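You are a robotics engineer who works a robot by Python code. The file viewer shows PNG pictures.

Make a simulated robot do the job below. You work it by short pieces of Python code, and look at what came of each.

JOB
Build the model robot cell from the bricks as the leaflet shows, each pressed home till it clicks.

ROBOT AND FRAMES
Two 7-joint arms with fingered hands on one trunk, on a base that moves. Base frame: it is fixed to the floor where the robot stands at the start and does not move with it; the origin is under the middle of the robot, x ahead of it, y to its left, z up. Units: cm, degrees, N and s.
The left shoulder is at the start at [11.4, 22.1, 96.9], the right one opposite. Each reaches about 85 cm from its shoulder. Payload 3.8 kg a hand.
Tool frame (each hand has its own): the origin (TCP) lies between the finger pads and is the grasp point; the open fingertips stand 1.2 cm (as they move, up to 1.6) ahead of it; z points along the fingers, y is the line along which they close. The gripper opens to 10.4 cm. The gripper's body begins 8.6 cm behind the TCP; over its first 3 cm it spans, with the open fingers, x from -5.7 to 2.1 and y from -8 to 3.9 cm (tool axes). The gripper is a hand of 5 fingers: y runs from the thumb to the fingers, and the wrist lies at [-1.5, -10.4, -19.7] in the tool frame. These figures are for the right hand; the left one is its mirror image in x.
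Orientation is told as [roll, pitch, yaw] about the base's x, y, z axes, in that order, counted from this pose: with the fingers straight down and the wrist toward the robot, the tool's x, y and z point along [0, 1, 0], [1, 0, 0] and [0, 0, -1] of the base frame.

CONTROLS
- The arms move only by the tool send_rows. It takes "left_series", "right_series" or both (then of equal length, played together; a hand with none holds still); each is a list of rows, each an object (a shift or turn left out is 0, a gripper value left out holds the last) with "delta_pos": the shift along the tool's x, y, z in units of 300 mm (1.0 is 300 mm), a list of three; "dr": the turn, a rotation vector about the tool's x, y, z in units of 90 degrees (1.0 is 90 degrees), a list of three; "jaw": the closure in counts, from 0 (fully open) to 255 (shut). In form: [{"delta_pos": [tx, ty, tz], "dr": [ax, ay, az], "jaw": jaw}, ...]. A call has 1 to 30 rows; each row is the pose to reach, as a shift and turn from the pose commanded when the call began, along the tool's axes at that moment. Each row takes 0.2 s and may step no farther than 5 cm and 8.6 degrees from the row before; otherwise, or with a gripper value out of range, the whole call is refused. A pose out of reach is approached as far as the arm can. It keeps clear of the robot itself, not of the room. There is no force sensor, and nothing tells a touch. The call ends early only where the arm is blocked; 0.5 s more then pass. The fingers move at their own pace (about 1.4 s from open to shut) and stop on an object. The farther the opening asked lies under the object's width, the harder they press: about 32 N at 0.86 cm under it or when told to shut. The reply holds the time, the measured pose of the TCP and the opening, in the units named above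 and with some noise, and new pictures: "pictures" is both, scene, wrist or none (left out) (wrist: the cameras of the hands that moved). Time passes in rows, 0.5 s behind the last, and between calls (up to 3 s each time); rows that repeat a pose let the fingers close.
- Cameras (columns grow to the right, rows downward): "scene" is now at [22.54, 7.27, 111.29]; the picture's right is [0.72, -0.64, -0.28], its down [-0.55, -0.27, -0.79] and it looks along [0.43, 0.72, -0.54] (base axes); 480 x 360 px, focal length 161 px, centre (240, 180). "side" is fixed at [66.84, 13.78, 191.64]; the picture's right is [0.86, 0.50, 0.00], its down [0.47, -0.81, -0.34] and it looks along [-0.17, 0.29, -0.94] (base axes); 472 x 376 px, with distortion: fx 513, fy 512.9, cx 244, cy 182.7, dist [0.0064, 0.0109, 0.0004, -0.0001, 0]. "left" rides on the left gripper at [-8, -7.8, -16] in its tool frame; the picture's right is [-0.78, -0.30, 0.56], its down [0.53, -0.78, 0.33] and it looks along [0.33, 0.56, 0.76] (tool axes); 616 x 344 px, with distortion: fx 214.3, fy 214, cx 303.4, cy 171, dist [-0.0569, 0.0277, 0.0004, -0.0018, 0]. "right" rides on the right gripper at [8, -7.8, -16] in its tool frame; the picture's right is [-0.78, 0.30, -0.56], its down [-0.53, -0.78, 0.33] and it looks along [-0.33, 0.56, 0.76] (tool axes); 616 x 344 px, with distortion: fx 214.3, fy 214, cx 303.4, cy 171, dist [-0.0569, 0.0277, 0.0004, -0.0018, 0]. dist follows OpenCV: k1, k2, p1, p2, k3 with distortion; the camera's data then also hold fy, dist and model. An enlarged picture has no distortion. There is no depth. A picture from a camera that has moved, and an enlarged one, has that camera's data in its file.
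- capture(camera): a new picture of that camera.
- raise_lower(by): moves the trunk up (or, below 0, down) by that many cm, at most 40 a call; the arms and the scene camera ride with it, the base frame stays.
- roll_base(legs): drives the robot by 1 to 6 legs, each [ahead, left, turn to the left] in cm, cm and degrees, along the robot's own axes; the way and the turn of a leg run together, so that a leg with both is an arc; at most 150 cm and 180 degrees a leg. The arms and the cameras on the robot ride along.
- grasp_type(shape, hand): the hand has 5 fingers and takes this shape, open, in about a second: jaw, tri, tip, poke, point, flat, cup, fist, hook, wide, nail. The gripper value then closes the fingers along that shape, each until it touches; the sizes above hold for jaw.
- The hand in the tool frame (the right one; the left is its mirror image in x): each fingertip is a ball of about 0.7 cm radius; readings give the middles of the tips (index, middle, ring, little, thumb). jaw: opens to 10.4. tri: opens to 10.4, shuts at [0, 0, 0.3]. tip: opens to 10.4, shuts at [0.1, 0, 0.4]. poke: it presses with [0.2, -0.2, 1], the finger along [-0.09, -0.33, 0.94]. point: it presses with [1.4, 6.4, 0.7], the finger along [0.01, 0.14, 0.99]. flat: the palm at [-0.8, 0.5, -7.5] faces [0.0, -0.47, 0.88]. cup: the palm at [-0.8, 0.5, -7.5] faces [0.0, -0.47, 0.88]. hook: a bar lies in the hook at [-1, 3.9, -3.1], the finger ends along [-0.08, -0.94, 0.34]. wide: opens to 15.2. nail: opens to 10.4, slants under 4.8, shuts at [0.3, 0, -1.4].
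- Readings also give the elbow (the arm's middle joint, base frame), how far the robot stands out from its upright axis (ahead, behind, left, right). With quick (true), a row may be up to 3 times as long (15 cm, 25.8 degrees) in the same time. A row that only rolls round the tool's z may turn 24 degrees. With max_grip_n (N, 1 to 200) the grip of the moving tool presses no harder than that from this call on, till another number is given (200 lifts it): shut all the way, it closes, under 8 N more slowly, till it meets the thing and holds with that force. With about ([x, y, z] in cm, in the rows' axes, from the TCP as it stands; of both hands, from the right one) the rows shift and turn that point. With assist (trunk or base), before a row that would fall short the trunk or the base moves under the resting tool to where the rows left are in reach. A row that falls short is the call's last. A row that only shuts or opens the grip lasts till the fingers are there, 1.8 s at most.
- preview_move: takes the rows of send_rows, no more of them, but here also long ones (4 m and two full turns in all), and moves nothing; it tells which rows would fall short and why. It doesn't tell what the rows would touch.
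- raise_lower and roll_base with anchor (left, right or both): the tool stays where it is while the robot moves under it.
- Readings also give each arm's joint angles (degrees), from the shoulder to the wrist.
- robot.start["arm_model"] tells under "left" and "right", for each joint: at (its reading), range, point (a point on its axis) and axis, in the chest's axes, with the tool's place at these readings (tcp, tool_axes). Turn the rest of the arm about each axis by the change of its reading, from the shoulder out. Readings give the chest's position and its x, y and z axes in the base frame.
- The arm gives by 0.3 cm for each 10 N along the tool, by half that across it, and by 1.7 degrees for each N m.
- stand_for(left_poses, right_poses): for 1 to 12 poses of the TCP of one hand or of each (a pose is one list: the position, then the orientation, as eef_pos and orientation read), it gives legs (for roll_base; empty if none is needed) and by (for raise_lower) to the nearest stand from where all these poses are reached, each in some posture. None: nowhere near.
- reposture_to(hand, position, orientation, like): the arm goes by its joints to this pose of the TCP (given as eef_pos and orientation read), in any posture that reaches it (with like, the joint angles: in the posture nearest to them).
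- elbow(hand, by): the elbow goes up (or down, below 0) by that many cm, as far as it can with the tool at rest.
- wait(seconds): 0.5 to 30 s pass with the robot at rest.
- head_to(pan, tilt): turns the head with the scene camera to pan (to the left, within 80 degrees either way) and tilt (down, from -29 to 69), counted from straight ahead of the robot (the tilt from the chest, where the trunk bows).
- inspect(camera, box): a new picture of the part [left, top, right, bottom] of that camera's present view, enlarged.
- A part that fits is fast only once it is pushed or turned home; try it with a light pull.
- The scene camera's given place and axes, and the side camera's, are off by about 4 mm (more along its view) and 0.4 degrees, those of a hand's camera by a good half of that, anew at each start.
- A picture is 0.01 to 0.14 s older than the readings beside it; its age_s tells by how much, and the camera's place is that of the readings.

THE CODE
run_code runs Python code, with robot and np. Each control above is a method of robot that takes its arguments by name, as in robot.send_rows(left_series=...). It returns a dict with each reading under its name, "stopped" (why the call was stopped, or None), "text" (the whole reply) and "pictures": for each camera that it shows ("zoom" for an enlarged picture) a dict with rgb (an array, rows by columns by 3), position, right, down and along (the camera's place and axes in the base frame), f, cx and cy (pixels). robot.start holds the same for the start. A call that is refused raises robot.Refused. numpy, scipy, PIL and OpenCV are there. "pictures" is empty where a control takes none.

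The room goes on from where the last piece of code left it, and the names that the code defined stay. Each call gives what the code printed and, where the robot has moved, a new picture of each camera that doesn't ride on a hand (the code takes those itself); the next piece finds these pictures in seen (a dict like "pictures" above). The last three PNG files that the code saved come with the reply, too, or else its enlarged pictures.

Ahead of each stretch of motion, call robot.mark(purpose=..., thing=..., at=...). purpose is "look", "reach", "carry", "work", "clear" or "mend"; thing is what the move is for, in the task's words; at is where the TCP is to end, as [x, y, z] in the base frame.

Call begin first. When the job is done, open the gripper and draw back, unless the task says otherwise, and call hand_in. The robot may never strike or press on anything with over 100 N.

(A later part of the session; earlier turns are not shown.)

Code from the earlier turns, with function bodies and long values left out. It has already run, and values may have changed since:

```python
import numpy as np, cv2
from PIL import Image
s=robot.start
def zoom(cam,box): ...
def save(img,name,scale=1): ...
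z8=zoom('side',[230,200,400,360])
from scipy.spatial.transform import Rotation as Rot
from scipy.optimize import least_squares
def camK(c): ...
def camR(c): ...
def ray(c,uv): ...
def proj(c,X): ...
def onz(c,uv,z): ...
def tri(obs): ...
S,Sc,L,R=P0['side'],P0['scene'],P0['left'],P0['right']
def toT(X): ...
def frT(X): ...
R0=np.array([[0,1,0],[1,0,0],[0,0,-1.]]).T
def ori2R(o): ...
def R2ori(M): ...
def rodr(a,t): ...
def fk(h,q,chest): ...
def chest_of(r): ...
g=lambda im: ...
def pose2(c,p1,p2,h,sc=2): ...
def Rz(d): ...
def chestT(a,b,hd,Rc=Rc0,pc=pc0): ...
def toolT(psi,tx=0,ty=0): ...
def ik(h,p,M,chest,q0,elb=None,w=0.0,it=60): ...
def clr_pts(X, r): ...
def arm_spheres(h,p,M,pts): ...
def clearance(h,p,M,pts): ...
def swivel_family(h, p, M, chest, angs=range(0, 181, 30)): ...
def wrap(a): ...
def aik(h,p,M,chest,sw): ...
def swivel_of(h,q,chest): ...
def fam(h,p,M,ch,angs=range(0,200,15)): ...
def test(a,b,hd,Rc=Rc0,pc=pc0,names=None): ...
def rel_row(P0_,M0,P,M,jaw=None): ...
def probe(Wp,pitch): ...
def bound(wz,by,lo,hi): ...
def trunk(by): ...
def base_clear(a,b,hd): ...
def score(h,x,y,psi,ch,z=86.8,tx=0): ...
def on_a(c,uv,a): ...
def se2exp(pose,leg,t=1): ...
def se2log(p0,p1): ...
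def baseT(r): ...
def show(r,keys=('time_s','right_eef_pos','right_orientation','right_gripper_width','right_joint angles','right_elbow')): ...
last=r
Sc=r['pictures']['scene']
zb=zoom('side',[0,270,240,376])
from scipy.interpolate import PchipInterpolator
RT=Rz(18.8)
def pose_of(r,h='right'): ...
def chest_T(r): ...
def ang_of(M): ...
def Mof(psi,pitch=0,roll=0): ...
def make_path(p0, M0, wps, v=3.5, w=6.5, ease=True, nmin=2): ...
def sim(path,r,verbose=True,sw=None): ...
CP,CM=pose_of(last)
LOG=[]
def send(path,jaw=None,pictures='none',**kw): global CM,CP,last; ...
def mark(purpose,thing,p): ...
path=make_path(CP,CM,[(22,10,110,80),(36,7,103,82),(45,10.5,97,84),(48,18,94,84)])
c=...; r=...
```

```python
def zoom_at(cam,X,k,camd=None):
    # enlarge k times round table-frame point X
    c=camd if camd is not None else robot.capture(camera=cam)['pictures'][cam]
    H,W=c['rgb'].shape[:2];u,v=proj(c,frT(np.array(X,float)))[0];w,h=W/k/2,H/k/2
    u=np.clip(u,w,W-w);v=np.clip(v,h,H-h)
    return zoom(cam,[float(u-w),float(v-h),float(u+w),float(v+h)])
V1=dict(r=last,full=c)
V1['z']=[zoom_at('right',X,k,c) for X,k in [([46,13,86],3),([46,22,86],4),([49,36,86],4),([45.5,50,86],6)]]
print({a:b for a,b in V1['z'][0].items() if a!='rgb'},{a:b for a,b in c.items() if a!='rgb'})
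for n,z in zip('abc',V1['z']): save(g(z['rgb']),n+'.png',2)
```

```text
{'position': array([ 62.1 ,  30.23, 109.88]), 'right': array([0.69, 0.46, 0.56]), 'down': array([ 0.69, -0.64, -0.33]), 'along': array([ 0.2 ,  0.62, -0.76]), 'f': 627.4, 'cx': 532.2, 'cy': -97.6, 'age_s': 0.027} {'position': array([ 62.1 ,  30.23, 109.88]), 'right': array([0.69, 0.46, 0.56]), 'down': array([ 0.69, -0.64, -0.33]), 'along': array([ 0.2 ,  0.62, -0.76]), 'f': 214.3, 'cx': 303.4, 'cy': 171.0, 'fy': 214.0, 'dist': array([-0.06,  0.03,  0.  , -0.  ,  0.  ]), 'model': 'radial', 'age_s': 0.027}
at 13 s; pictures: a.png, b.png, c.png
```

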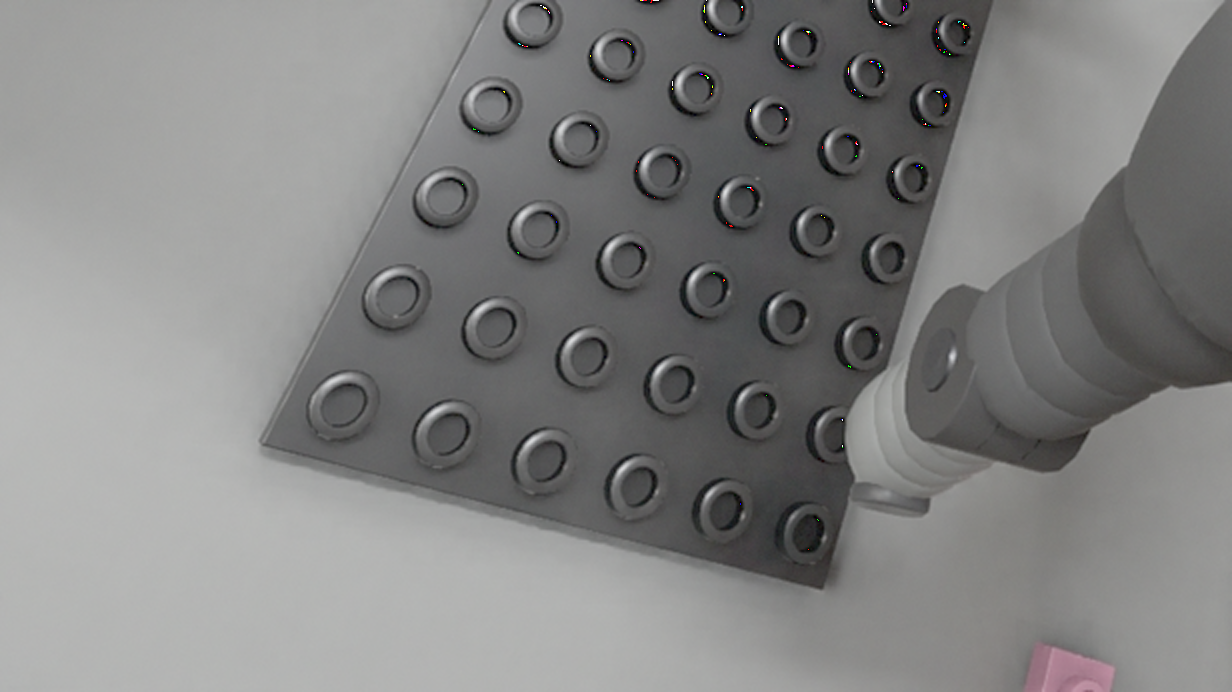

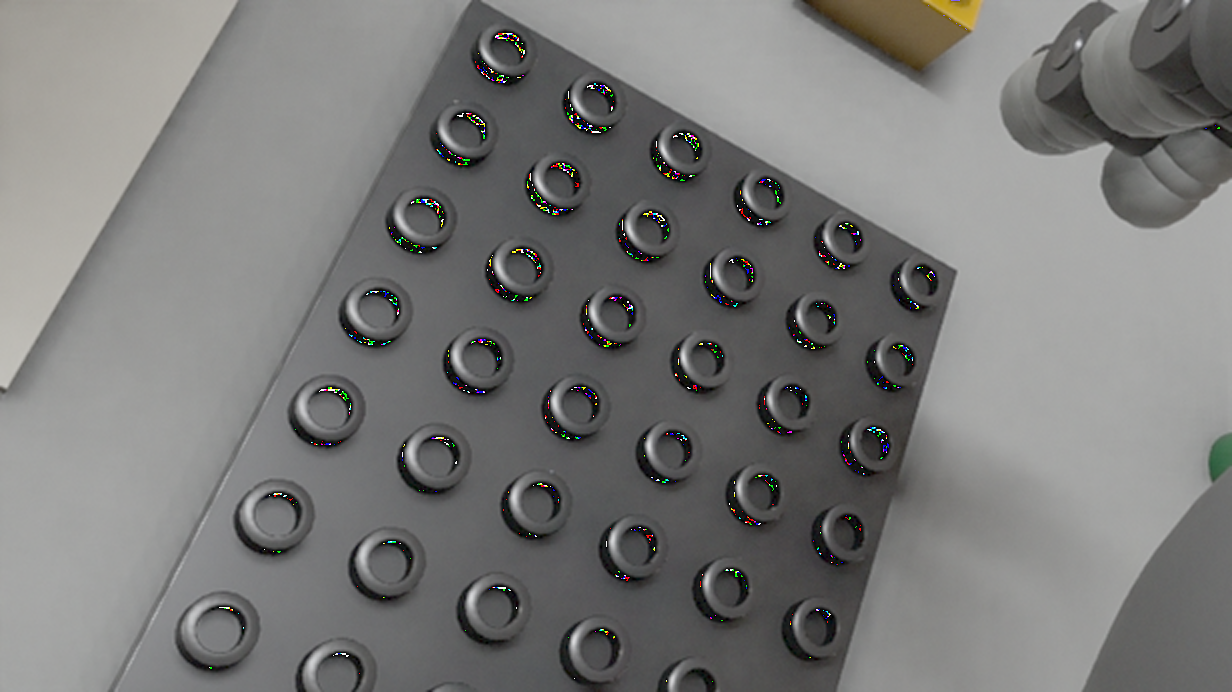

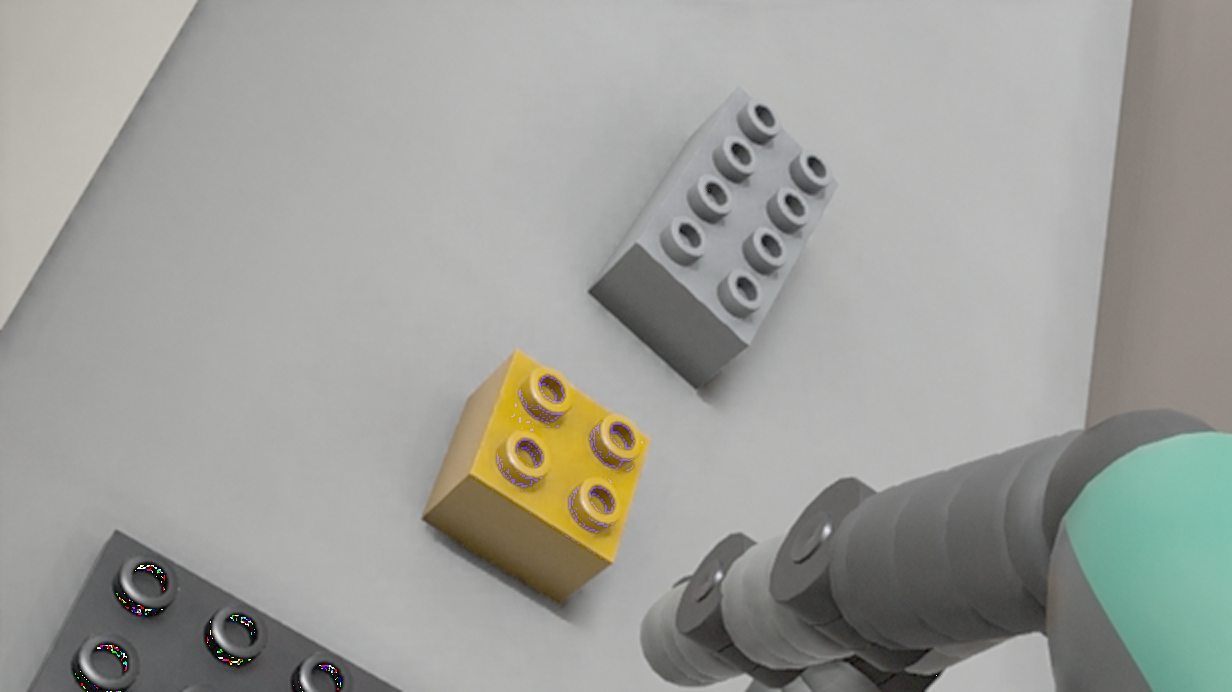

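```python
open('/workdir/vis.py','w').write('''
import numpy as np, cv2
from scipy.spatial.transform import Rotation as Rot
from scipy.optimize import least_squares
from scipy.ndimage import map_coordinates, gaussian_filter
D=dict(P=1.6,ro=0.48,ri=0.30,hs=0.36,gap=0.02,hb=1.92,hp=0.64,rr=0.78,lip=0.34)
def Rzd(d):
    c,s=np.cos(np.radians(d)),np.sin(np.radians(d));return np.array([[c,-s,0],[s,c,0],[0,0,1]])
def poseR(x): return Rot.from_rotvec([x[4],x[5],0],degrees=True).as_matrix()@Rzd(x[3])
class Cam:
    def __init__(s,R,pos,f,cx,cy,rgb,name=''):
        s.R=R;s.pos=np.array(pos,float);s.f=f;s.cx=cx;s.cy=cy;s.rgb=rgb;s.name=name;s._g=None;s.balls=[]
    @property
    def g(s):
        if s._g is None:
            im=255*(s.rgb.astype(float)/255)**0.6
            s._g=np.stack([gaussian_filter(im[...,k],0.6) for k in range(3)],-1)
        return s._g
    def proj(s,X):
        Y=(np.atleast_2d(X)-s.pos)@s.R.T
        return np.stack([s.f*Y[:,0]/Y[:,2]+s.cx,s.f*Y[:,1]/Y[:,2]+s.cy],1)
    def ray(s,uv):
        v=s.R.T@np.array([(uv[0]-s.cx)/s.f,(uv[1]-s.cy)/s.f,1]);return v/np.linalg.norm(v)
    def onz(s,uv,z):
        v=s.ray(uv);return s.pos+v*(z-s.pos[2])/v[2]
class Part:
    # kind: box / round / slope ; origin at bottom centre; slope falls toward +x
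    def __init__(s,kind,nx,ny,h): s.kind=kind;s.nx=nx;s.ny=ny;s.hk=h
    def H(s,d): return d[s.hk] if isinstance(s.hk,str) else s.hk
    def studs(s,d):
        P=d['P']
        if s.kind=='slope': return np.array([[-P/2,-P/2],[-P/2,P/2]])
        return np.array([[(i-(s.nx-1)/2)*P,(j-(s.ny-1)/2)*P] for i in range(s.nx) for j in range(s.ny)])
    def poly(s,d):
        a=s.nx*d['P']/2-d['gap'];b=s.ny*d['P']/2-d['gap'];h=s.H(d)
        prof=[(-a,0),(a,0),(a,h),(-a,h)] if s.kind=='box' else [(-a,0),(a,0),(a,d['lip']),(0,h),(-a,h)]
        return np.array(prof),b
    def feats(s,d,cl,step=0.16,ns=20):
        # cl: camera in the part's frame (fixes which points are used); returns points, tangents, labels
        X=[];T=[];Lb=[];h=s.H(d)
        def line(p,q,lab,L=None):
            p=np.array(p,float);q=np.array(q,float);n=max(2,int(round((L if L else np.linalg.norm(q-p))/step)))
            t=(np.arange(n)+.5)/n;X.append(p+t[:,None]*(q-p));T.append(np.tile((q-p)/np.linalg.norm(q-p),(n,1)));Lb.extend([lab]*n)
        def circ(c,r,z,lab,n):
            t=np.arange(n)*2*np.pi/n;X.append(np.stack([c[0]+r*np.cos(t),c[1]+r*np.sin(t),np.full(n,z)],1));T.append(np.stack([-np.sin(t),np.cos(t),0*t],1));Lb.extend([lab]*n)
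        if s.kind=='round':
            circ((0,0),d['rr'],h,'top',48);circ((0,0),d['rr'],0,'bot',48)
            a0=np.arctan2(cl[1],cl[0]);da=np.arccos(min(1,0.78/max(np.hypot(cl[0],cl[1]),1e-3)))
            for sg in (-1,1):
                x,y=d['rr']*np.cos(a0+sg*da),d['rr']*np.sin(a0+sg*da);line((x,y,0.1),(x,y,h-.1),'vert',3.0)
        else:
            pr,b=s.poly(d);pr0,b0=s.poly(D0);n=len(pr)
            for i in range(n):
                p,q=pr[i],pr[(i+1)%n];L=np.linalg.norm(pr0[i]-pr0[(i+1)%n])
                lab='bot' if i==0 else ('vert' if abs(pr0[i][0]-pr0[(i+1)%n][0])<1e-6 else 'top')
                for sg in(-1,1): line((p[0],sg*b,p[1]),(q[0],sg*b,q[1]),lab,L)
                line((p[0],-b,p[1]),(p[0],b,p[1]),'bot' if i<2 else 'top',2*b0)
        for c in s.studs(d):
            circ(c,d['ro'],h+d['hs'],'so',ns);circ(c,d['ri'],h+d['hs'],'si',ns);circ(c,d['ro'],h,'sb',ns)
        return np.vstack(X),np.vstack(T),np.array(Lb)
    def inside(s,d,Y,eps=0.012,studs=True):
        h=s.H(d)
        if s.kind=='round': m=(np.hypot(Y[...,0],Y[...,1])<d['rr']-eps)&(Y[...,2]>eps)&(Y[...,2]<h-eps)
        else:
            pr,b=s.poly(d);m=np.abs(Y[...,1])<b-eps
            for i in range(len(pr)):
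                p,q=pr[i],pr[(i+1)%len(pr)];n=np.array([q[1]-p[1],p[0]-q[0]]);n=n/np.linalg.norm(n)
                m&=((Y[...,0]-p[0])*n[0]+(Y[...,2]-p[1])*n[1])<-eps
        if studs:
            P=d['P'];st=s.studs(d);lo=st.min(0);hi=st.max(0)
            c=np.clip(np.round((Y[...,:2]-lo)/P)*P+lo,lo,hi);r=np.linalg.norm(Y[...,:2]-c,axis=-1)
            m|=(r<d['ro']-eps)&(Y[...,2]>h-eps)&(Y[...,2]<h+d['hs']-eps)
        return m
D0=dict(D)
TS=np.r_[np.arange(0.04,1,0.05),np.arange(1,10,0.12)]
def visible(Xw,cam,scene,d):
    v=cam.pos-Xw;v/=np.linalg.norm(v,axis=1)[:,None];Y=Xw[:,None]+v[:,None]*TS[None,:,None];ok=np.ones(len(Xw),bool)
    for part,x in scene: ok&=~part.inside(d,(Y-x[:3])@poseR(x)).any(1)
    for c,r in cam.balls:
        w=c-Xw;t=np.maximum((w*v).sum(1),0);ok&=np.linalg.norm(w-v*t[:,None],axis=1)>r
    return ok
def measure(cam,part,x,d,scene,w,labels,thr=2.0):
    R=poseR(x);cl=(cam.pos-x[:3])@R;X,T,Lb=part.feats(d,cl);Xw=X@R.T+x[:3]
    u=cam.proj(Xw);H,W=cam.rgb.shape[:2];m=w+3
    idx=np.where((u[:,0]>m)&(u[:,0]<W-m)&(u[:,1]>m)&(u[:,1]<H-m)&np.isin(Lb,labels))[0]
    if len(idx)==0:return None
    idx=idx[visible(Xw[idx],cam,[(part,x)]+list(scene),d)]
    if len(idx)==0:return None
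    u=u[idx];t=cam.proj(Xw[idx]+0.01*T[idx]@R.T)-u;t/=np.linalg.norm(t,axis=1)[:,None]+1e-12;n=np.stack([-t[:,1],t[:,0]],1)
    ss=np.arange(-w-1,w+1.01,0.25);prof=0
    for o in(-1,0,1):
        Q=u[:,None]+n[:,None]*ss[None,:,None]+o*t[:,None]-0.5
        prof=prof+np.stack([map_coordinates(cam.g[...,k],[Q[...,1],Q[...,0]],order=1,mode='nearest') for k in range(3)],-1)/3
    G=np.linalg.norm(prof[:,4:]-prof[:,:-4],axis=-1)/1.732;sm=ss[2:-2];G=gaussian_filter(G,(0,1.5))
    pk=np.zeros_like(G,bool);pk[:,1:-1]=(G[:,1:-1]>=G[:,:-2])&(G[:,1:-1]>G[:,2:])
    Sc=np.where(pk,G*np.exp(-0.5*(sm/(0.7*w))**2),0);k=np.clip(Sc.argmax(1),1,len(sm)-2);i=np.arange(len(k))
    a,b,c=G[i,k-1],G[i,k],G[i,k+1];off=sm[k]+0.25*np.clip(0.5*(a-c)/(a-2*b+c-1e-9),-1,1);ok=(Sc[i,k]>0)&(b>thr)
    return dict(idx=idx[ok],u=(u+n*off[:,None])[ok],n=n[ok],w=np.sqrt(np.minimum(b[ok],12)/12),cl=cl,lab=Lb[idx[ok]],nvis=len(idx))
LAB=['top','vert','bot','so','si','sb']
def resid(cam,part,x,d,m):
    X,T,Lb=part.feats(d,m['cl']);return ((cam.proj(X[m['idx']]@poseR(x).T+x[:3])-m['u'])*m['n']).sum(1)
def fit(cams,part,x0,free=(0,1,3),scene=(),ws=(0.3,0.2,0.12,0.07,0.05,0.05),labels=LAB,dfree=(),d=None,prior=None,verbose=True):
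    x=np.array(list(x0)+[0]*(6-len(x0)),float);x00=x.copy();free=list(free);d=dict(d or D)
    for wc in ws:
        ms=[(c,measure(c,part,x,d,scene,max(1.5,wc*c.f/abs((x[:3]-c.pos)@c.R[2])),labels)) for c in cams];ms=[(c,m) for c,m in ms if m is not None and len(m['idx'])]
        def unp(v):
            y=x.copy();y[free]=v[:len(free)];dd=dict(d);dd.update(zip(dfree,v[len(free):]));return y,dd
        def f(v):
            y,dd=unp(v);r=[resid(c,part,y,dd,m)*m['w'] for c,m in ms]
            return np.concatenate(r)
        sc=max(0.5,0.25*wc*ms[0][0].f/np.linalg.norm(x[:3]-ms[0][0].pos))
        so=least_squares(f,np.r_[x[free],[d[k] for k in dfree]],loss='cauchy',f_scale=sc,x_scale='jac',max_nfev=30);x,d=unp(so.x)
    r=so.fun;cov=np.linalg.pinv(so.jac.T@so.jac)*np.median(np.abs(r))**2*2.2
    info=dict(n=len(r),nvis=sum(m['nvis'] for c,m in ms),med=np.median(np.abs(r)),inl=(np.abs(r)<0.7).mean(),sd=np.sqrt(np.diag(cov)),d=d,ms=ms)
    if verbose:print(' fit',np.round(x,3),'n',info['n'],'/',info['nvis'],'med %.2f inl %.2f'%(info['med'],info['inl']),'sd',np.round(info['sd'],3).tolist(),{k:round(d[k],3) for k in dfree})
    return x,info
def overlay(cam,items,scene=(),sc=2,d=None,gam=0.6):
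    d=d or D;im=cv2.resize((255*(cam.rgb/255.)**gam).astype(np.uint8),None,fx=sc,fy=sc,interpolation=cv2.INTER_CUBIC)
    cols=[(255,0,0),(0,255,0),(0,200,255),(255,255,0),(255,0,255)]
    for k,(part,x) in enumerate(items):
        R=poseR(x);X,T,Lb=part.feats(d,(cam.pos-x[:3])@R);Xw=X@R.T+x[:3];u=cam.proj(Xw)
        ok=(u[:,0]>0)&(u[:,1]>0)&(u[:,0]<cam.rgb.shape[1])&(u[:,1]<cam.rgb.shape[0]);Xw=Xw[ok];u=u[ok]
        if len(u)==0:continue
        for p in u[visible(Xw,cam,list(items)+list(scene),d)]: cv2.circle(im,(int((p[0]*sc-.5)*16),int((p[1]*sc-.5)*16)),14,cols[k%5],-1,cv2.LINE_AA,4)
    return im
''')
import sys,importlib;sys.path.insert(0,'/workdir');import vis;importlib.reload(vis)
from vis import Cam,Part,fit,overlay,poseR
def save(img,name,scale=1):
    img=np.clip(img,0,255).astype(np.uint8)
    if scale!=1: img=cv2.resize(img,None,fx=scale,fy=scale,interpolation=cv2.INTER_CUBIC)
    Image.fromarray(img).save(name)
def mk(z,name=''): return Cam(camR(z)@RT,toT(z['position']),z['f'],z['cx'],z['cy'],z['rgb'],name)
BP=Part('box',6,10,'hp');B24=Part('box',2,4,'hb');B22=Part('box',2,2,'hb')
cs=[mk(z) for z in V1['z']]
# first guess from clicked stud centres
pts=[(0,(343,404),(0,0)),(0,(803,532),(5,0)),(0,(532,22),(0,4)),(1,(504,50),(0,9)),(1,(918,281),(5,9)),(1,(218,628),(0,4))]
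def f(v):
    return np.concatenate([cs[k].proj(vis.Rzd(v[3])@np.array([(i-2.5)*1.6,(j-4.5)*1.6,1.0])+v[:3])[0]-np.array(uv)/2 for k,uv,(i,j) in pts])
so=least_squares(f,[46,18,85,-1]);print(so.x,so.fun)
xb,info=fit(cs[:2],BP,so.x,free=range(6),ws=(.12,.08,.06,.05),labels=['so','si','top'],dfree=['ro','ri','hs','gap'])
save(overlay(cs[0],[(BP,xb)],d=info['d']),'a.png');save(overlay(cs[1],[(BP,xb)],d=info['d']),'b.png')
```

```text
[46.36 17.92 85.09  0.37] [ -1.76  15.39   1.5    7.68  -5.13  10.47 -11.99  11.06  -8.3    5.71  20.59 -40.56]
 fit [46.36 18.03 85.11 -0.56 -0.66  0.09] n 2024 / 3181 med 0.57 inl 0.59 sd [0.006, 0.005, 0.027, 0.03, 0.103, 0.134, 0.002, 0.003, 0.021, 0.005] {'ro': np.float64(0.421), 'ri': np.float64(0.312), 'hs': np.float64(0.401), 'gap': np.float64(0.051)}
at 13 s; pictures: a.png, b.png
```

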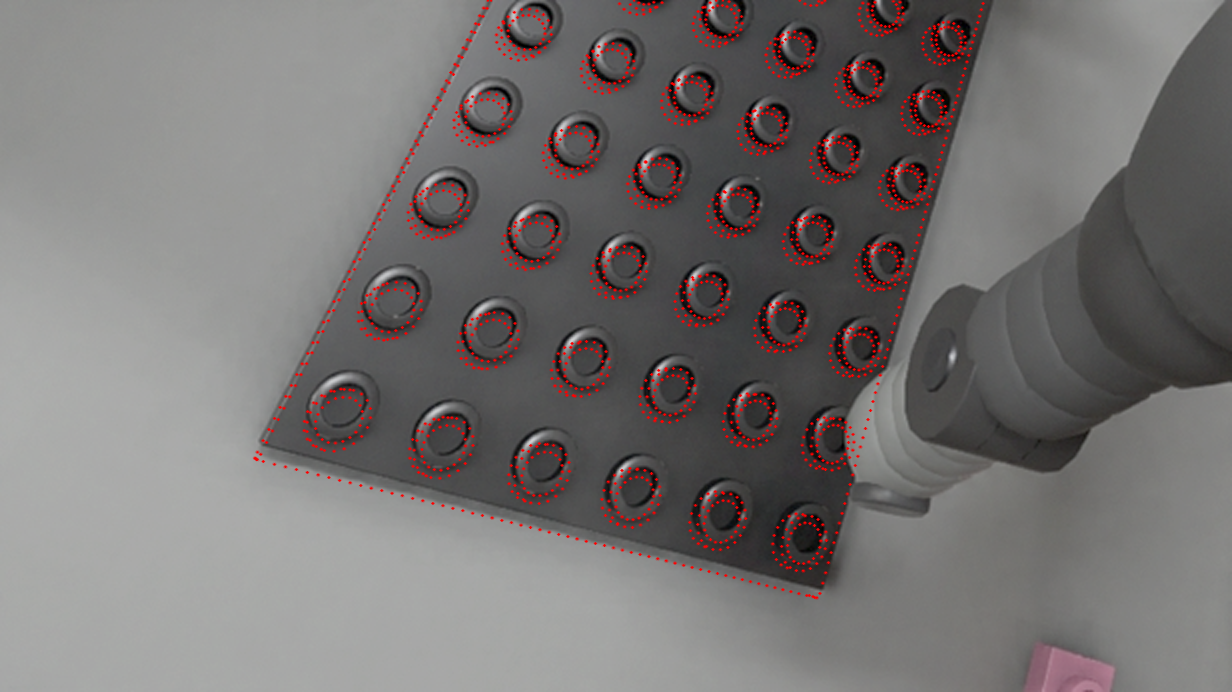

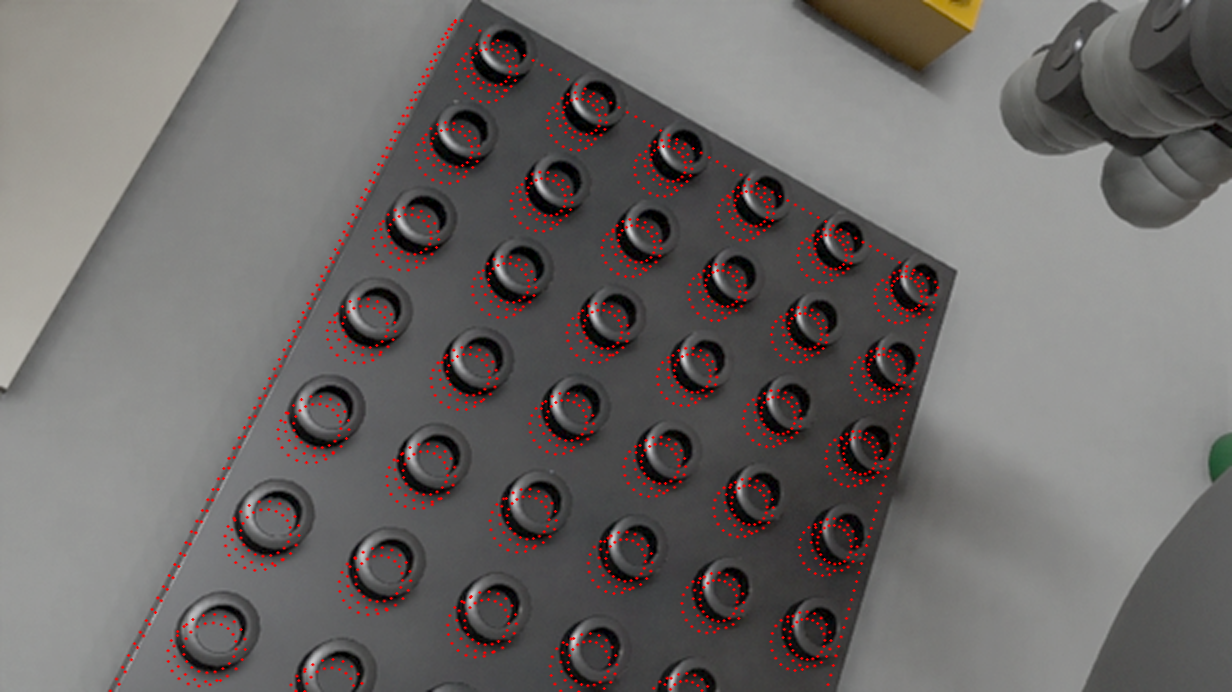

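```python
pts[-1]=(1,(218,628),(0,3))
so=least_squares(f,[46,18,85,-1]);print(so.x,so.fun)
xb,info=fit(cs[:2],BP,so.x,free=range(6),ws=(.08,.06,.05,.05),labels=['so','si','top','sb'],dfree=['ro','ri','hs','gap'])
save(overlay(cs[0],[(BP,xb)],d=info['d']),'a.png');save(overlay(cs[1],[(BP,xb)],d=info['d']),'b.png')
xo,io=fit([cs[2]],B22,[47.8,31.3,85,-1],free=(0,1,3),labels=['top','vert','bot'],ws=(.6,.4,.3,.2,.1))
xo,io=fit([cs[2]],B22,xo,free=(0,1,2,3),dfree=['ro','ri','hs','gap','hb'],ws=(.15,.1,.07,.05,.05))
xg,ig=fit([cs[2]],B24,[50,40,85,-11],free=(0,1,3),labels=['top','vert','bot'],ws=(.6,.4,.3,.2,.1))
xg,ig=fit([cs[2]],B24,xg,free=(0,1,2,3),dfree=['ro','ri','hs','gap','hb'],ws=(.15,.1,.07,.05,.05))
save(overlay(cs[2],[(B22,xo),(B24,xg)],d=io['d']),'c.png')
```

```text
[46.35 18.23 85.31 -0.98] [-0.36 -0.4   1.25  0.24  0.28 -1.57 -0.46  0.63 -0.03  0.53 -0.42  0.38]
 fit [46.37 18.23 85.39 -1.    0.34  0.09] n 3760 / 3962 med 0.21 inl 0.89 sd [0.001, 0.001, 0.003, 0.005, 0.015, 0.018, 0.0, 0.0, 0.002, 0.001] {'ro': np.float64(0.458), 'ri': np.float64(0.303), 'hs': np.float64(0.398), 'gap': np.float64(0.033)}
 fit [48.28 31.97 85.   -0.71  0.    0.  ] n 151 / 152 med 0.27 inl 0.85 sd [0.002, 0.004, 0.099] {}
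 fit [48.11 31.56 85.47 -0.76  0.    0.  ] n 348 / 355 med 0.18 inl 0.94 sd [0.012, 0.028, 0.035, 0.05, 0.002, 0.002, 0.003, 0.003, 0.008] {'ro': np.float64(0.452), 'ri': np.float64(0.289), 'hs': np.float64(0.423), 'gap': np.float64(0.041), 'hb': np.float64(1.926)}
 fit [ 50.06  39.34  85.   -10.73   0.     0.  ] n 123 / 206 med 0.28 inl 0.77 sd [0.005, 0.016, 0.111] {}
 fit [ 49.96  38.88  85.64 -11.32   0.     0.  ] n 390 / 626 med 0.43 inl 0.71 sd [0.039, 0.104, 0.202, 0.124, 0.007, 0.007, 0.012, 0.01, 0.182] {'ro': np.float64(0.378), 'ri': np.float64(0.346), 'hs': np.float64(0.389), 'gap': np.float64(-0.042), 'hb': np.float64(1.695)}
at 13 s; pictures: a.png, b.png, c.png
```

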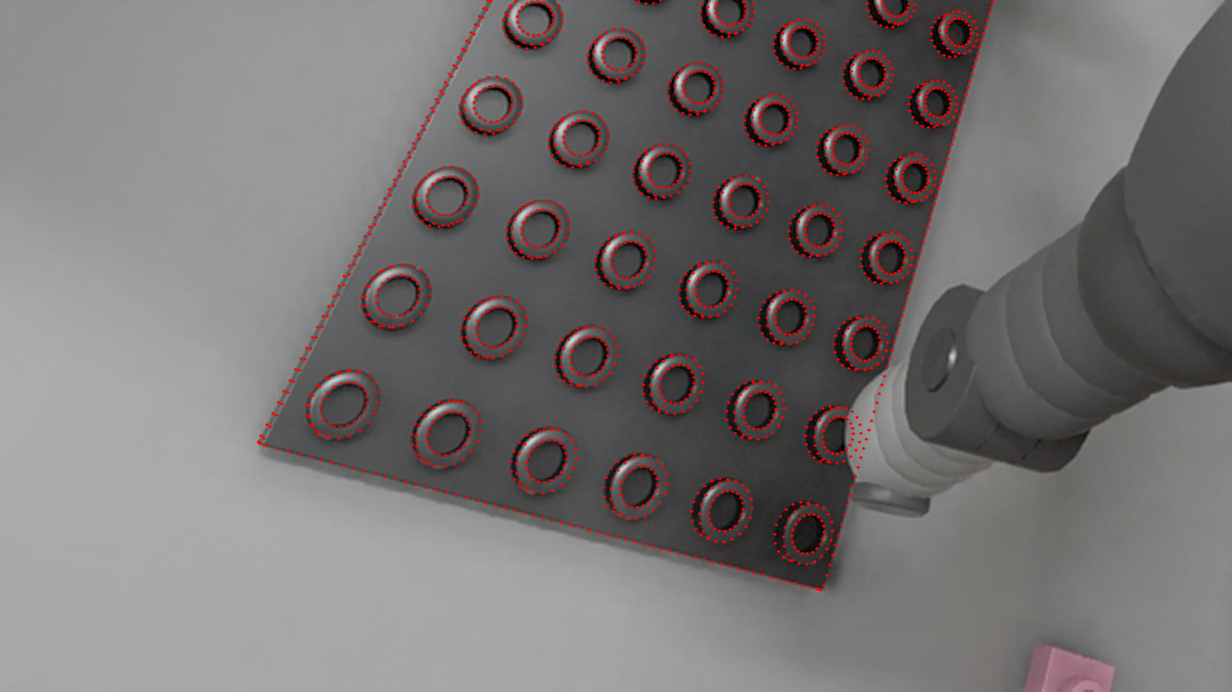

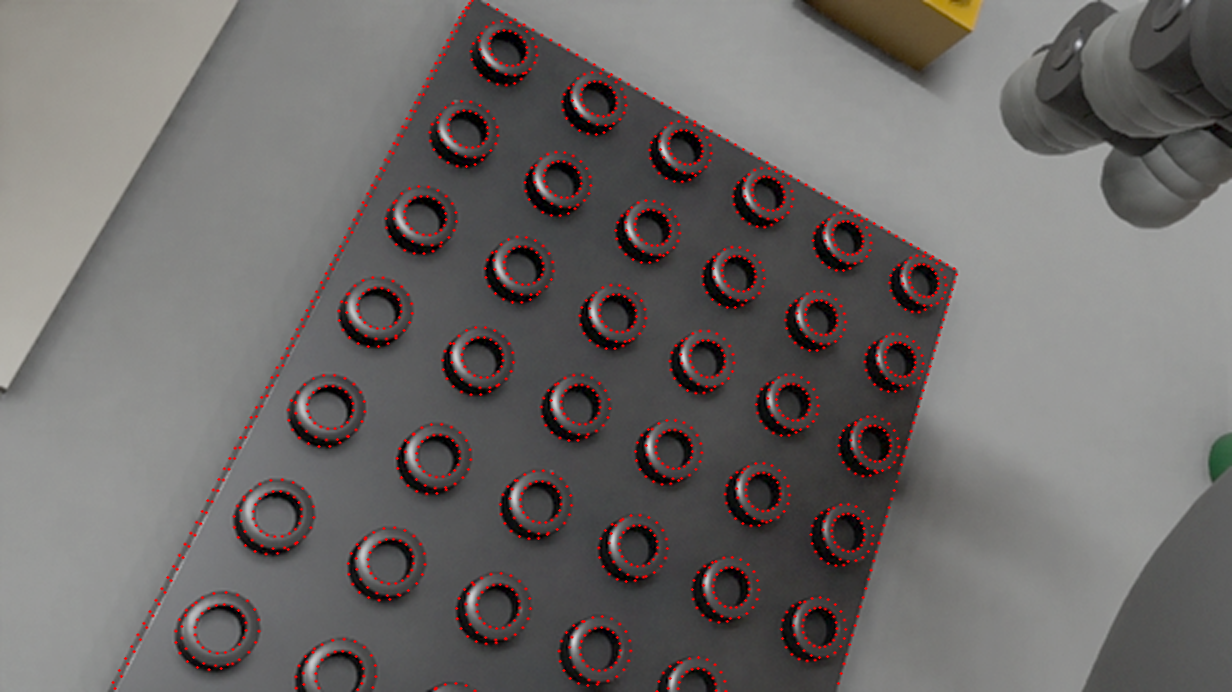

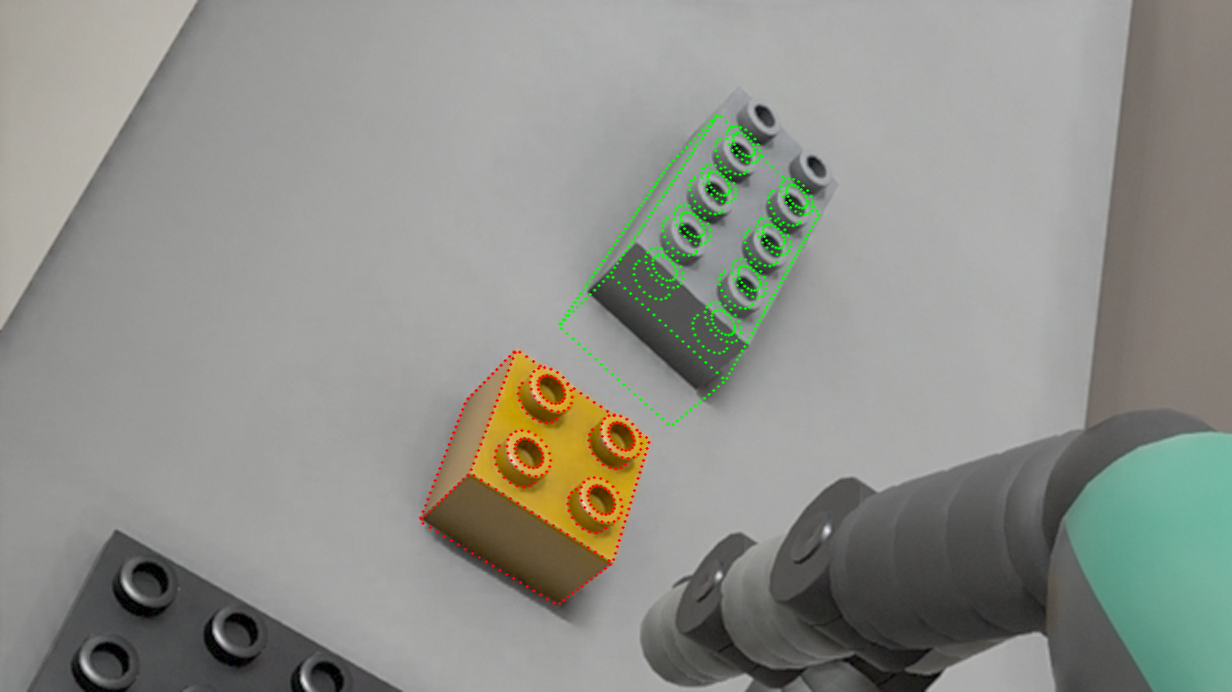

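```python
open('/workdir/vis.py','a').write('''
def coarse(cams,part,x0,rng=1.2,step=0.06,yaws=(0,),scene=(),labels=LAB,d=None):
    d=d or D;x0=np.array(list(x0)+[0]*(6-len(x0)),float);gs=np.arange(-rng,rng+1e-6,step);G=np.stack(np.meshgrid(gs,gs,indexing='ij'),-1).reshape(-1,2);best=(-1,None)
    gr=[]
    for c in cams:
        sg=max(0.5,0.4*step*c.f/np.linalg.norm(x0[:3]-c.pos));im=np.stack([gaussian_filter(c.g[...,k],sg) for k in range(3)],-1);gr.append((np.gradient(im,axis=1),np.gradient(im,axis=0)))
    for dy in yaws:
        x=x0.copy();x[3]+=dy;R=poseR(x);tot=0
        for c,(gx,gy) in zip(cams,gr):
            X,T,Lb=part.feats(d,(c.pos-x[:3])@R);Xw=X@R.T+x[:3];ok=visible(Xw,c,[(part,x)]+list(scene),d)&np.isin(Lb,labels);Xw=Xw[ok];T=T[ok]@R.T
            k=max(1,len(Xw)//400);Xw=Xw[::k];T=T[::k]
            u=c.proj(Xw);t=c.proj(Xw+.01*T)-u;t/=np.linalg.norm(t,axis=1)[:,None]+1e-12
            jx=(c.proj(Xw+[.1,0,0])-u)*10;jy=(c.proj(Xw+[0,.1,0])-u)*10
            U=(u[None]+G[:,0,None,None]*jx[None]+G[:,1,None,None]*jy[None]);H,W=c.rgb.shape[:2]
            ins=(U[...,0]>0)&(U[...,0]<W)&(U[...,1]>0)&(U[...,1]<H);iu=np.clip(U[...,0],0,W-1).astype(int);iv=np.clip(U[...,1],0,H-1).astype(int)
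            a=gx[iv,iu];b=gy[iv,iu]
            v=np.abs(-a*t[None,:,1,None]+b*t[None,:,0,None]).mean(-1)-np.abs(a*t[None,:,0,None]+b*t[None,:,1,None]).mean(-1)
            tot=tot+(np.sign(v)*np.sqrt(np.abs(v))*ins).mean(1)
        i=tot.argmax()
        if tot[i]>best[0]: y=x.copy();y[:2]+=G[i];best=(tot[i],y)
    return best[1]
''')
importlib.reload(vis);from vis import Cam,Part,fit,overlay,poseR,coarse
vis.D.update(ro=0.46,ri=0.30,hs=0.42,gap=0.035)
BP=Part('box',6,10,'hp');B24=Part('box',2,4,'hb');B22=Part('box',2,2,'hb');RND=Part('round',1,1,'hb')
# yaw: turn of the part's own frame (long side along its y) in the table frame
OBJ={'bp':(BP,[46.1,17.8,-1]),'grey':(B24,[50,40,-11]),'orange':(B22,[47.8,31.3,-1]),'whiteB':(B24,[45.5,50.4,-80.4]),'green':(RND,[58.2,25.1,0]),'greyRB':(RND,[50.2,3.3,0]),'greyRF':(RND,[10.7,61.3,0]),
'pink':(Part('box',1,2,'hp'),[56.4,8,-4.6]),'blue':(Part('box',1,2,'hb'),[38.4,3.5,3.8]),'w26':(Part('box',2,6,'hp'),[25.2,10,-41.7]),'slope':(Part('slope',2,2,'hb'),[12.8,13.8,-20]),'1x6':(Part('box',1,6,'hb'),[7,32.4,-73.3]),'red':(Part('box',2,4,'hp'),[13.4,52.3,-1.5]),'whiteF':(B24,[5.6,49.6,-15.5])}
SV={};SX={};tiles=[]
for k,(part,x) in OBJ.items():
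    z=z8 if k in('bp','pink') else zoom_at('side',[x[0],x[1],86],6,S)
    c=mk(z);x0=coarse([c],part,[x[0],x[1],85.,x[2]],rng=1.2 if k!='bp' else .7,yaws=(-3,0,3) if part.kind!='round' else (0,))
    print(k,end=' ');xx,info=fit([c],part,x0,free=(0,1,3) if part.kind!='round' else (0,1),ws=(.15,.1,.07,.05));SV[k]=c;SX[k]=xx
    im=overlay(c,[(part,xx)]);u=(c.proj(xx[:3]+[0,0,1])[0]*2).astype(int);pad=np.pad(im,((200,200),(200,200),(0,0)));tiles.append(pad[u[1]+50:u[1]+350,u[0]+50:u[0]+350])
tiles+= [tiles[0]*0]
save(np.vstack([np.hstack(tiles[i*5:i*5+5]) for i in range(3)]),'a.png')
```

```text
Traceback (most recent call last):
  File "code25", line 24, in <module>
    importlib.reload(vis);from vis import Cam,Part,fit,overlay,poseR,coarse
    ~~~~~~~~~~~~~~~~^^^^^
ImportError: module vis not in sys.modules
at 13 s; pictures: none, as the robot has not moved
```

```python
import types
def loadvis():
    global vis,Cam,Part,fit,overlay,poseR,coarse
    old=dict(vis.D);vis=types.ModuleType('vis');exec(open('/workdir/vis.py').read(),vis.__dict__);vis.D.update(old)
    Cam,Part,fit,overlay,poseR,coarse=vis.Cam,vis.Part,vis.fit,vis.overlay,vis.poseR,vis.coarse
loadvis()
vis.D.update(ro=0.46,ri=0.30,hs=0.42,gap=0.035)
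BP=Part('box',6,10,'hp');B24=Part('box',2,4,'hb');B22=Part('box',2,2,'hb');RND=Part('round',1,1,'hb')
OBJ={'bp':(BP,[46.1,17.8,-1]),'grey':(B24,[50,40,-11]),'orange':(B22,[47.8,31.3,-1]),'whiteB':(B24,[45.5,50.4,-80.4]),'green':(RND,[58.2,25.1,0]),'greyRB':(RND,[50.2,3.3,0]),'greyRF':(RND,[10.7,61.3,0]),
'pink':(Part('box',1,2,'hp'),[56.4,8,-4.6]),'blue':(Part('box',1,2,'hb'),[38.4,3.5,3.8]),'w26':(Part('box',2,6,'hp'),[25.2,10,-41.7]),'slope':(Part('slope',2,2,'hb'),[12.8,13.8,-20]),'1x6':(Part('box',1,6,'hb'),[7,32.4,-73.3]),'red':(Part('box',2,4,'hp'),[13.4,52.3,-1.5]),'whiteF':(B24,[5.6,49.6,-15.5])}
SV={};SX={};tiles=[]
def crop(c,items,X,half=150,sc=2,scene=()):
    im=overlay(c,items,sc=sc,scene=scene);u=(c.proj(np.array(X,float))[0]*sc).astype(int);u=np.clip(u,0,[im.shape[1],im.shape[0]]);pad=np.pad(im,((half,half),(half,half),(0,0)));return pad[u[1]:u[1]+2*half,u[0]:u[0]+2*half]
for k,(part,x) in OBJ.items():
    z=z8 if k in('bp','pink') else zoom_at('side',[x[0],x[1],86],6,S)
    c=mk(z);x0=coarse([c],part,[x[0],x[1],85.,x[2]],rng=1.2 if k!='bp' else .7,yaws=(-3,0,3) if part.kind!='round' else (0,))
    print(k,end=' ');xx,info=fit([c],part,x0,free=(0,1,3) if part.kind!='round' else (0,1),ws=(.15,.1,.07,.05));SV[k]=c;SX[k]=xx
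    tiles.append(crop(c,[(part,xx)],xx[:3]+[0,0,1]))
tiles+= [tiles[0]*0]
save(np.vstack([np.hstack(tiles[i*5:i*5+5]) for i in range(3)]),'a.png')
```

```text
bp  fit [46.03 17.66 85.   -1.1   0.    0.  ] n 3565 / 3578 med 0.41 inl 0.77 sd [0.002, 0.003, 0.023] {}
grey  fit [ 50.    39.92  85.   -10.95   0.     0.  ] n 604 / 627 med 0.23 inl 0.90 sd [0.001, 0.001, 0.03] {}
orange  fit [47.78 31.16 85.   -0.74  0.    0.  ] n 352 / 363 med 0.26 inl 0.92 sd [0.002, 0.002, 0.073] {}
whiteB  fit [ 45.55  50.39  85.   -81.47   0.     0.  ] n 616 / 625 med 0.22 inl 0.88 sd [0.001, 0.001, 0.029] {}
green  fit [58.45 25.04 85.    0.    0.    0.  ] n 158 / 163 med 0.21 inl 0.91 sd [0.002, 0.002] {}
greyRB  fit [50.2   3.31 85.    0.    0.    0.  ] n 153 / 163 med 0.26 inl 0.85 sd [0.003, 0.002] {}
greyRF  fit [10.55 61.35 85.    0.    0.    0.  ] n 162 / 164 med 0.25 inl 0.98 sd [0.003, 0.003] {}
pink  fit [56.45  8.   85.   -3.14  0.    0.  ] n 198 / 206 med 0.29 inl 0.84 sd [0.005, 0.006, 0.323] {}
blue  fit [38.45  3.44 85.    3.78  0.    0.  ] n 237 / 238 med 0.33 inl 0.89 sd [0.002, 0.003, 0.127] {}
w26  fit [ 25.2    9.87  85.   -41.69   0.     0.  ] n 850 / 869 med 0.37 inl 0.75 sd [0.002, 0.002, 0.031] {}
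slope  fit [ 12.8   13.86  85.   -20.93   0.     0.  ] n 244 / 267 med 0.40 inl 0.84 sd [0.003, 0.003, 0.153] {}
1x6  fit [  6.87  32.51  85.   -73.19   0.     0.  ] n 528 / 556 med 0.20 inl 0.87 sd [0.001, 0.001, 0.019] {}
red  fit [13.5  52.25 85.   -1.8   0.    0.  ] n 604 / 609 med 0.25 inl 0.89 sd [0.001, 0.002, 0.037] {}
whiteF  fit [  5.52  49.73  85.   -16.13   0.     0.  ] n 629 / 631 med 0.26 inl 0.91 sd [0.001, 0.002, 0.038] {}
at 13 s; pictures: a.png
```

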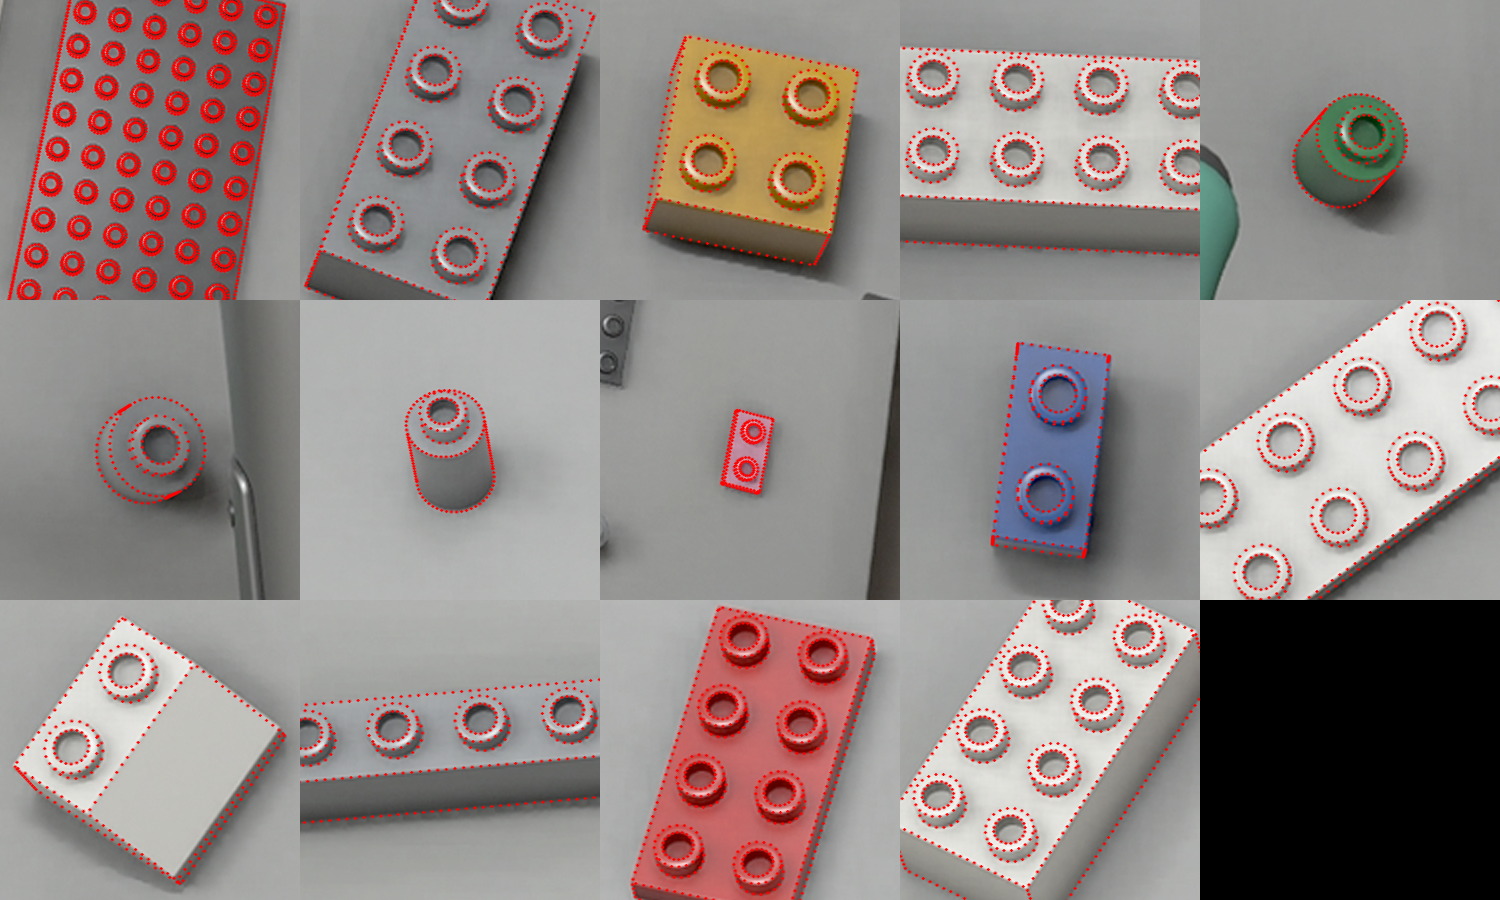

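```python
OBS=[]  # (group, mount, cam, name, fitted pose)
def addobs(group,mount,c,k,xx): OBS.append((group,mount,c,k,np.array(xx)))
for k in OBJ: addobs('side','side',SV[k],k,SX[k])
tiles=[]
def see(group,mount,z,k,x,zt_,rng=1.0,free=None):
    c=z if hasattr(z,'proj') else mk(z);part=OBJ[k][0];x=np.array(x,float);x[2]=zt_
    x0=coarse([c],part,x,rng=rng)
    print(group,k,end=' ');xx,info=fit([c],part,x0,free=free or ((0,1,3) if part.kind!='round' else (0,1)),ws=(.15,.1,.07,.05))
    if free is None and part.kind!='round' and mount!='scene': xx,info=fit([c],part,xx,free=(0,1,2,3),ws=(.07,.05))
    addobs(group,mount,c,k,xx);tiles.append(crop(c,[(part,xx)],xx[:3]+[0,0,1]));return c,xx
Sc=robot.capture(camera='scene')['pictures']['scene']
for k in ['bp','orange','green','greyRB','pink','blue','w26','slope','1x6','red','whiteF','greyRF']:
    c,xx=see('sc1','scene',zoom_at('scene',SX[k][:3]+[0,0,1],6,Sc),k,SX[k],85.1,rng=1.6 if k!='bp' else .75)
    if k in('w26','red','pink','bp'): fit([c],OBJ[k][0],xx,dfree=['hp'],ws=(.1,.07,.05))
see('V1','right',V1['z'][1],'bp',xb*[1,1,1,1,0,0],85.4,.3)
see('V1','right',V1['z'][0],'bp',xb*[1,1,1,1,0,0],85.4,.3)
see('V1','right',V1['z'][2],'orange',xo,85.45,.3)
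see('V1','right',V1['z'][2],'grey',SX['grey']+[.35,.5,0,0,0,0],85.45,.7)
see('V1','right',V1['z'][3],'whiteB',SX['whiteB']+[.35,.5,0,0,0,0],85.45,.7)
see('V1','right',zoom_at('right',SX['pink'][:3]+[0,0,1],3,V1['full']),'pink',SX['pink']+[.35,.5,0,0,0,0],85.4,.7)
while len(tiles)%6: tiles.append(tiles[0]*0)
save(np.vstack([np.hstack(tiles[i*6:i*6+6]) for i in range(len(tiles)//6)]),'a.png')
```

```text
sc1 bp  fit [45.79 17.2  85.1  -1.03  0.    0.  ] n 3141 / 3505 med 0.53 inl 0.61 sd [0.003, 0.003, 0.034] {}
 fit [45.99 17.39 85.1  -1.01  0.    0.  ] n 3343 / 3505 med 0.46 inl 0.68 sd [0.008, 0.005, 0.028, 0.007] {'hp': np.float64(0.45)}
sc1 orange  fit [47.48 30.38 85.1  -0.51  0.    0.  ] n 318 / 347 med 0.50 inl 0.68 sd [0.011, 0.011, 0.363] {}
sc1 green  fit [57.88 24.39 85.1   0.    0.    0.  ] n 140 / 153 med 0.51 inl 0.54 sd [0.021, 0.017] {}
sc1 greyRB  fit [49.87  3.09 85.1   0.    0.    0.  ] n 130 / 154 med 0.34 inl 0.81 sd [0.009, 0.007] {}
sc1 pink  fit [56.07  7.69 85.1  -3.37  0.    0.  ] n 189 / 195 med 0.32 inl 0.94 sd [0.009, 0.005, 0.453] {}
 fit [56.14  7.71 85.1  -3.31  0.    0.  ] n 190 / 195 med 0.25 inl 0.96 sd [0.011, 0.005, 0.31, 0.009] {'hp': np.float64(0.574)}
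sc1 blue  fit [38.36  3.19 85.1   3.51  0.    0.  ] n 201 / 223 med 0.27 inl 0.79 sd [0.003, 0.003, 0.192] {}
sc1 w26  fit [ 25.39   9.5   85.1  -41.68   0.     0.  ] n 819 / 862 med 0.39 inl 0.72 sd [0.003, 0.003, 0.035] {}
 fit [ 25.59   9.73  85.1  -41.67   0.     0.  ] n 844 / 864 med 0.29 inl 0.95 sd [0.007, 0.008, 0.027, 0.015] {'hp': np.float64(0.233)}
sc1 slope  fit [ 13.25  13.36  85.1  -20.69   0.     0.  ] n 226 / 267 med 0.33 inl 0.81 sd [0.003, 0.004, 0.154] {}
sc1 1x6  fit [  7.43  31.57  85.1  -72.97   0.     0.  ] n 418 / 528 med 0.50 inl 0.64 sd [0.006, 0.005, 0.104] {}
sc1 red  fit [13.9  50.87 85.1  -1.8   0.    0.  ] n 566 / 582 med 0.51 inl 0.64 sd [0.004, 0.01, 0.129] {}
 fit [13.96 51.96 85.1  -1.75  0.    0.  ] n 622 / 624 med 0.33 inl 0.88 sd [0.002, 0.013, 0.053, 0.008] {'hp': np.float64(0.036)}
sc1 whiteF  fit [  6.09  48.35  85.1  -15.76   0.     0.  ] n 589 / 612 med 0.49 inl 0.69 sd [0.004, 0.007, 0.119] {}
sc1 greyRF  fit [10.98 59.62 85.1   0.    0.    0.  ] n 134 / 155 med 0.41 inl 0.66 sd [0.008, 0.018] {}
V1 bp  fit [46.37 18.22 85.4  -1.05  0.    0.  ] n 1963 / 2086 med 0.25 inl 0.89 sd [0.001, 0.001, 0.008] {}
 fit [46.37 18.21 85.42 -1.05  0.    0.  ] n 1957 / 2084 med 0.24 inl 0.90 sd [0.001, 0.001, 0.003, 0.008] {}
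V1 bp  fit [46.37 18.21 85.4  -1.05  0.    0.  ] n 1890 / 2000 med 0.26 inl 0.89 sd [0.001, 0.001, 0.01] {}
 fit [46.37 18.22 85.37 -1.05  0.    0.  ] n 1894 / 2002 med 0.24 inl 0.89 sd [0.001, 0.001, 0.004, 0.009] {}
V1 orange  fit [48.12 31.58 85.45 -0.78  0.    0.  ] n 346 / 355 med 0.23 inl 0.93 sd [0.001, 0.002, 0.066] {}
 fit [48.14 31.63 85.4  -0.76  0.    0.  ] n 348 / 355 med 0.22 inl 0.93 sd [0.006, 0.016, 0.017, 0.064] {}
V1 grey  fit [ 50.36  40.38  85.45 -10.85   0.     0.  ] n 581 / 621 med 0.35 inl 0.86 sd [0.003, 0.004, 0.067] {}
 fit [ 50.31  40.25  85.55 -10.87   0.     0.  ] n 581 / 621 med 0.34 inl 0.86 sd [0.014, 0.037, 0.029, 0.063] {}
V1 whiteB  fit [ 45.91  50.95  85.45 -81.51   0.     0.  ] n 577 / 601 med 0.43 inl 0.75 sd [0.003, 0.003, 0.086] {}
 fit [ 45.88  50.69  85.6  -81.39   0.     0.  ] n 579 / 601 med 0.39 inl 0.92 sd [0.005, 0.031, 0.018, 0.077] {}
V1 pink  fit [56.69  8.53 85.4  -3.44  0.    0.  ] n 178 / 183 med 0.30 inl 0.98 sd [0.004, 0.003, 0.21] {}
 fit [56.66  8.54 85.45 -3.45  0.    0.  ] n 179 / 183 med 0.30 inl 0.96 sd [0.042, 0.005, 0.058, 0.201] {}
at 13 s; pictures: a.png
```

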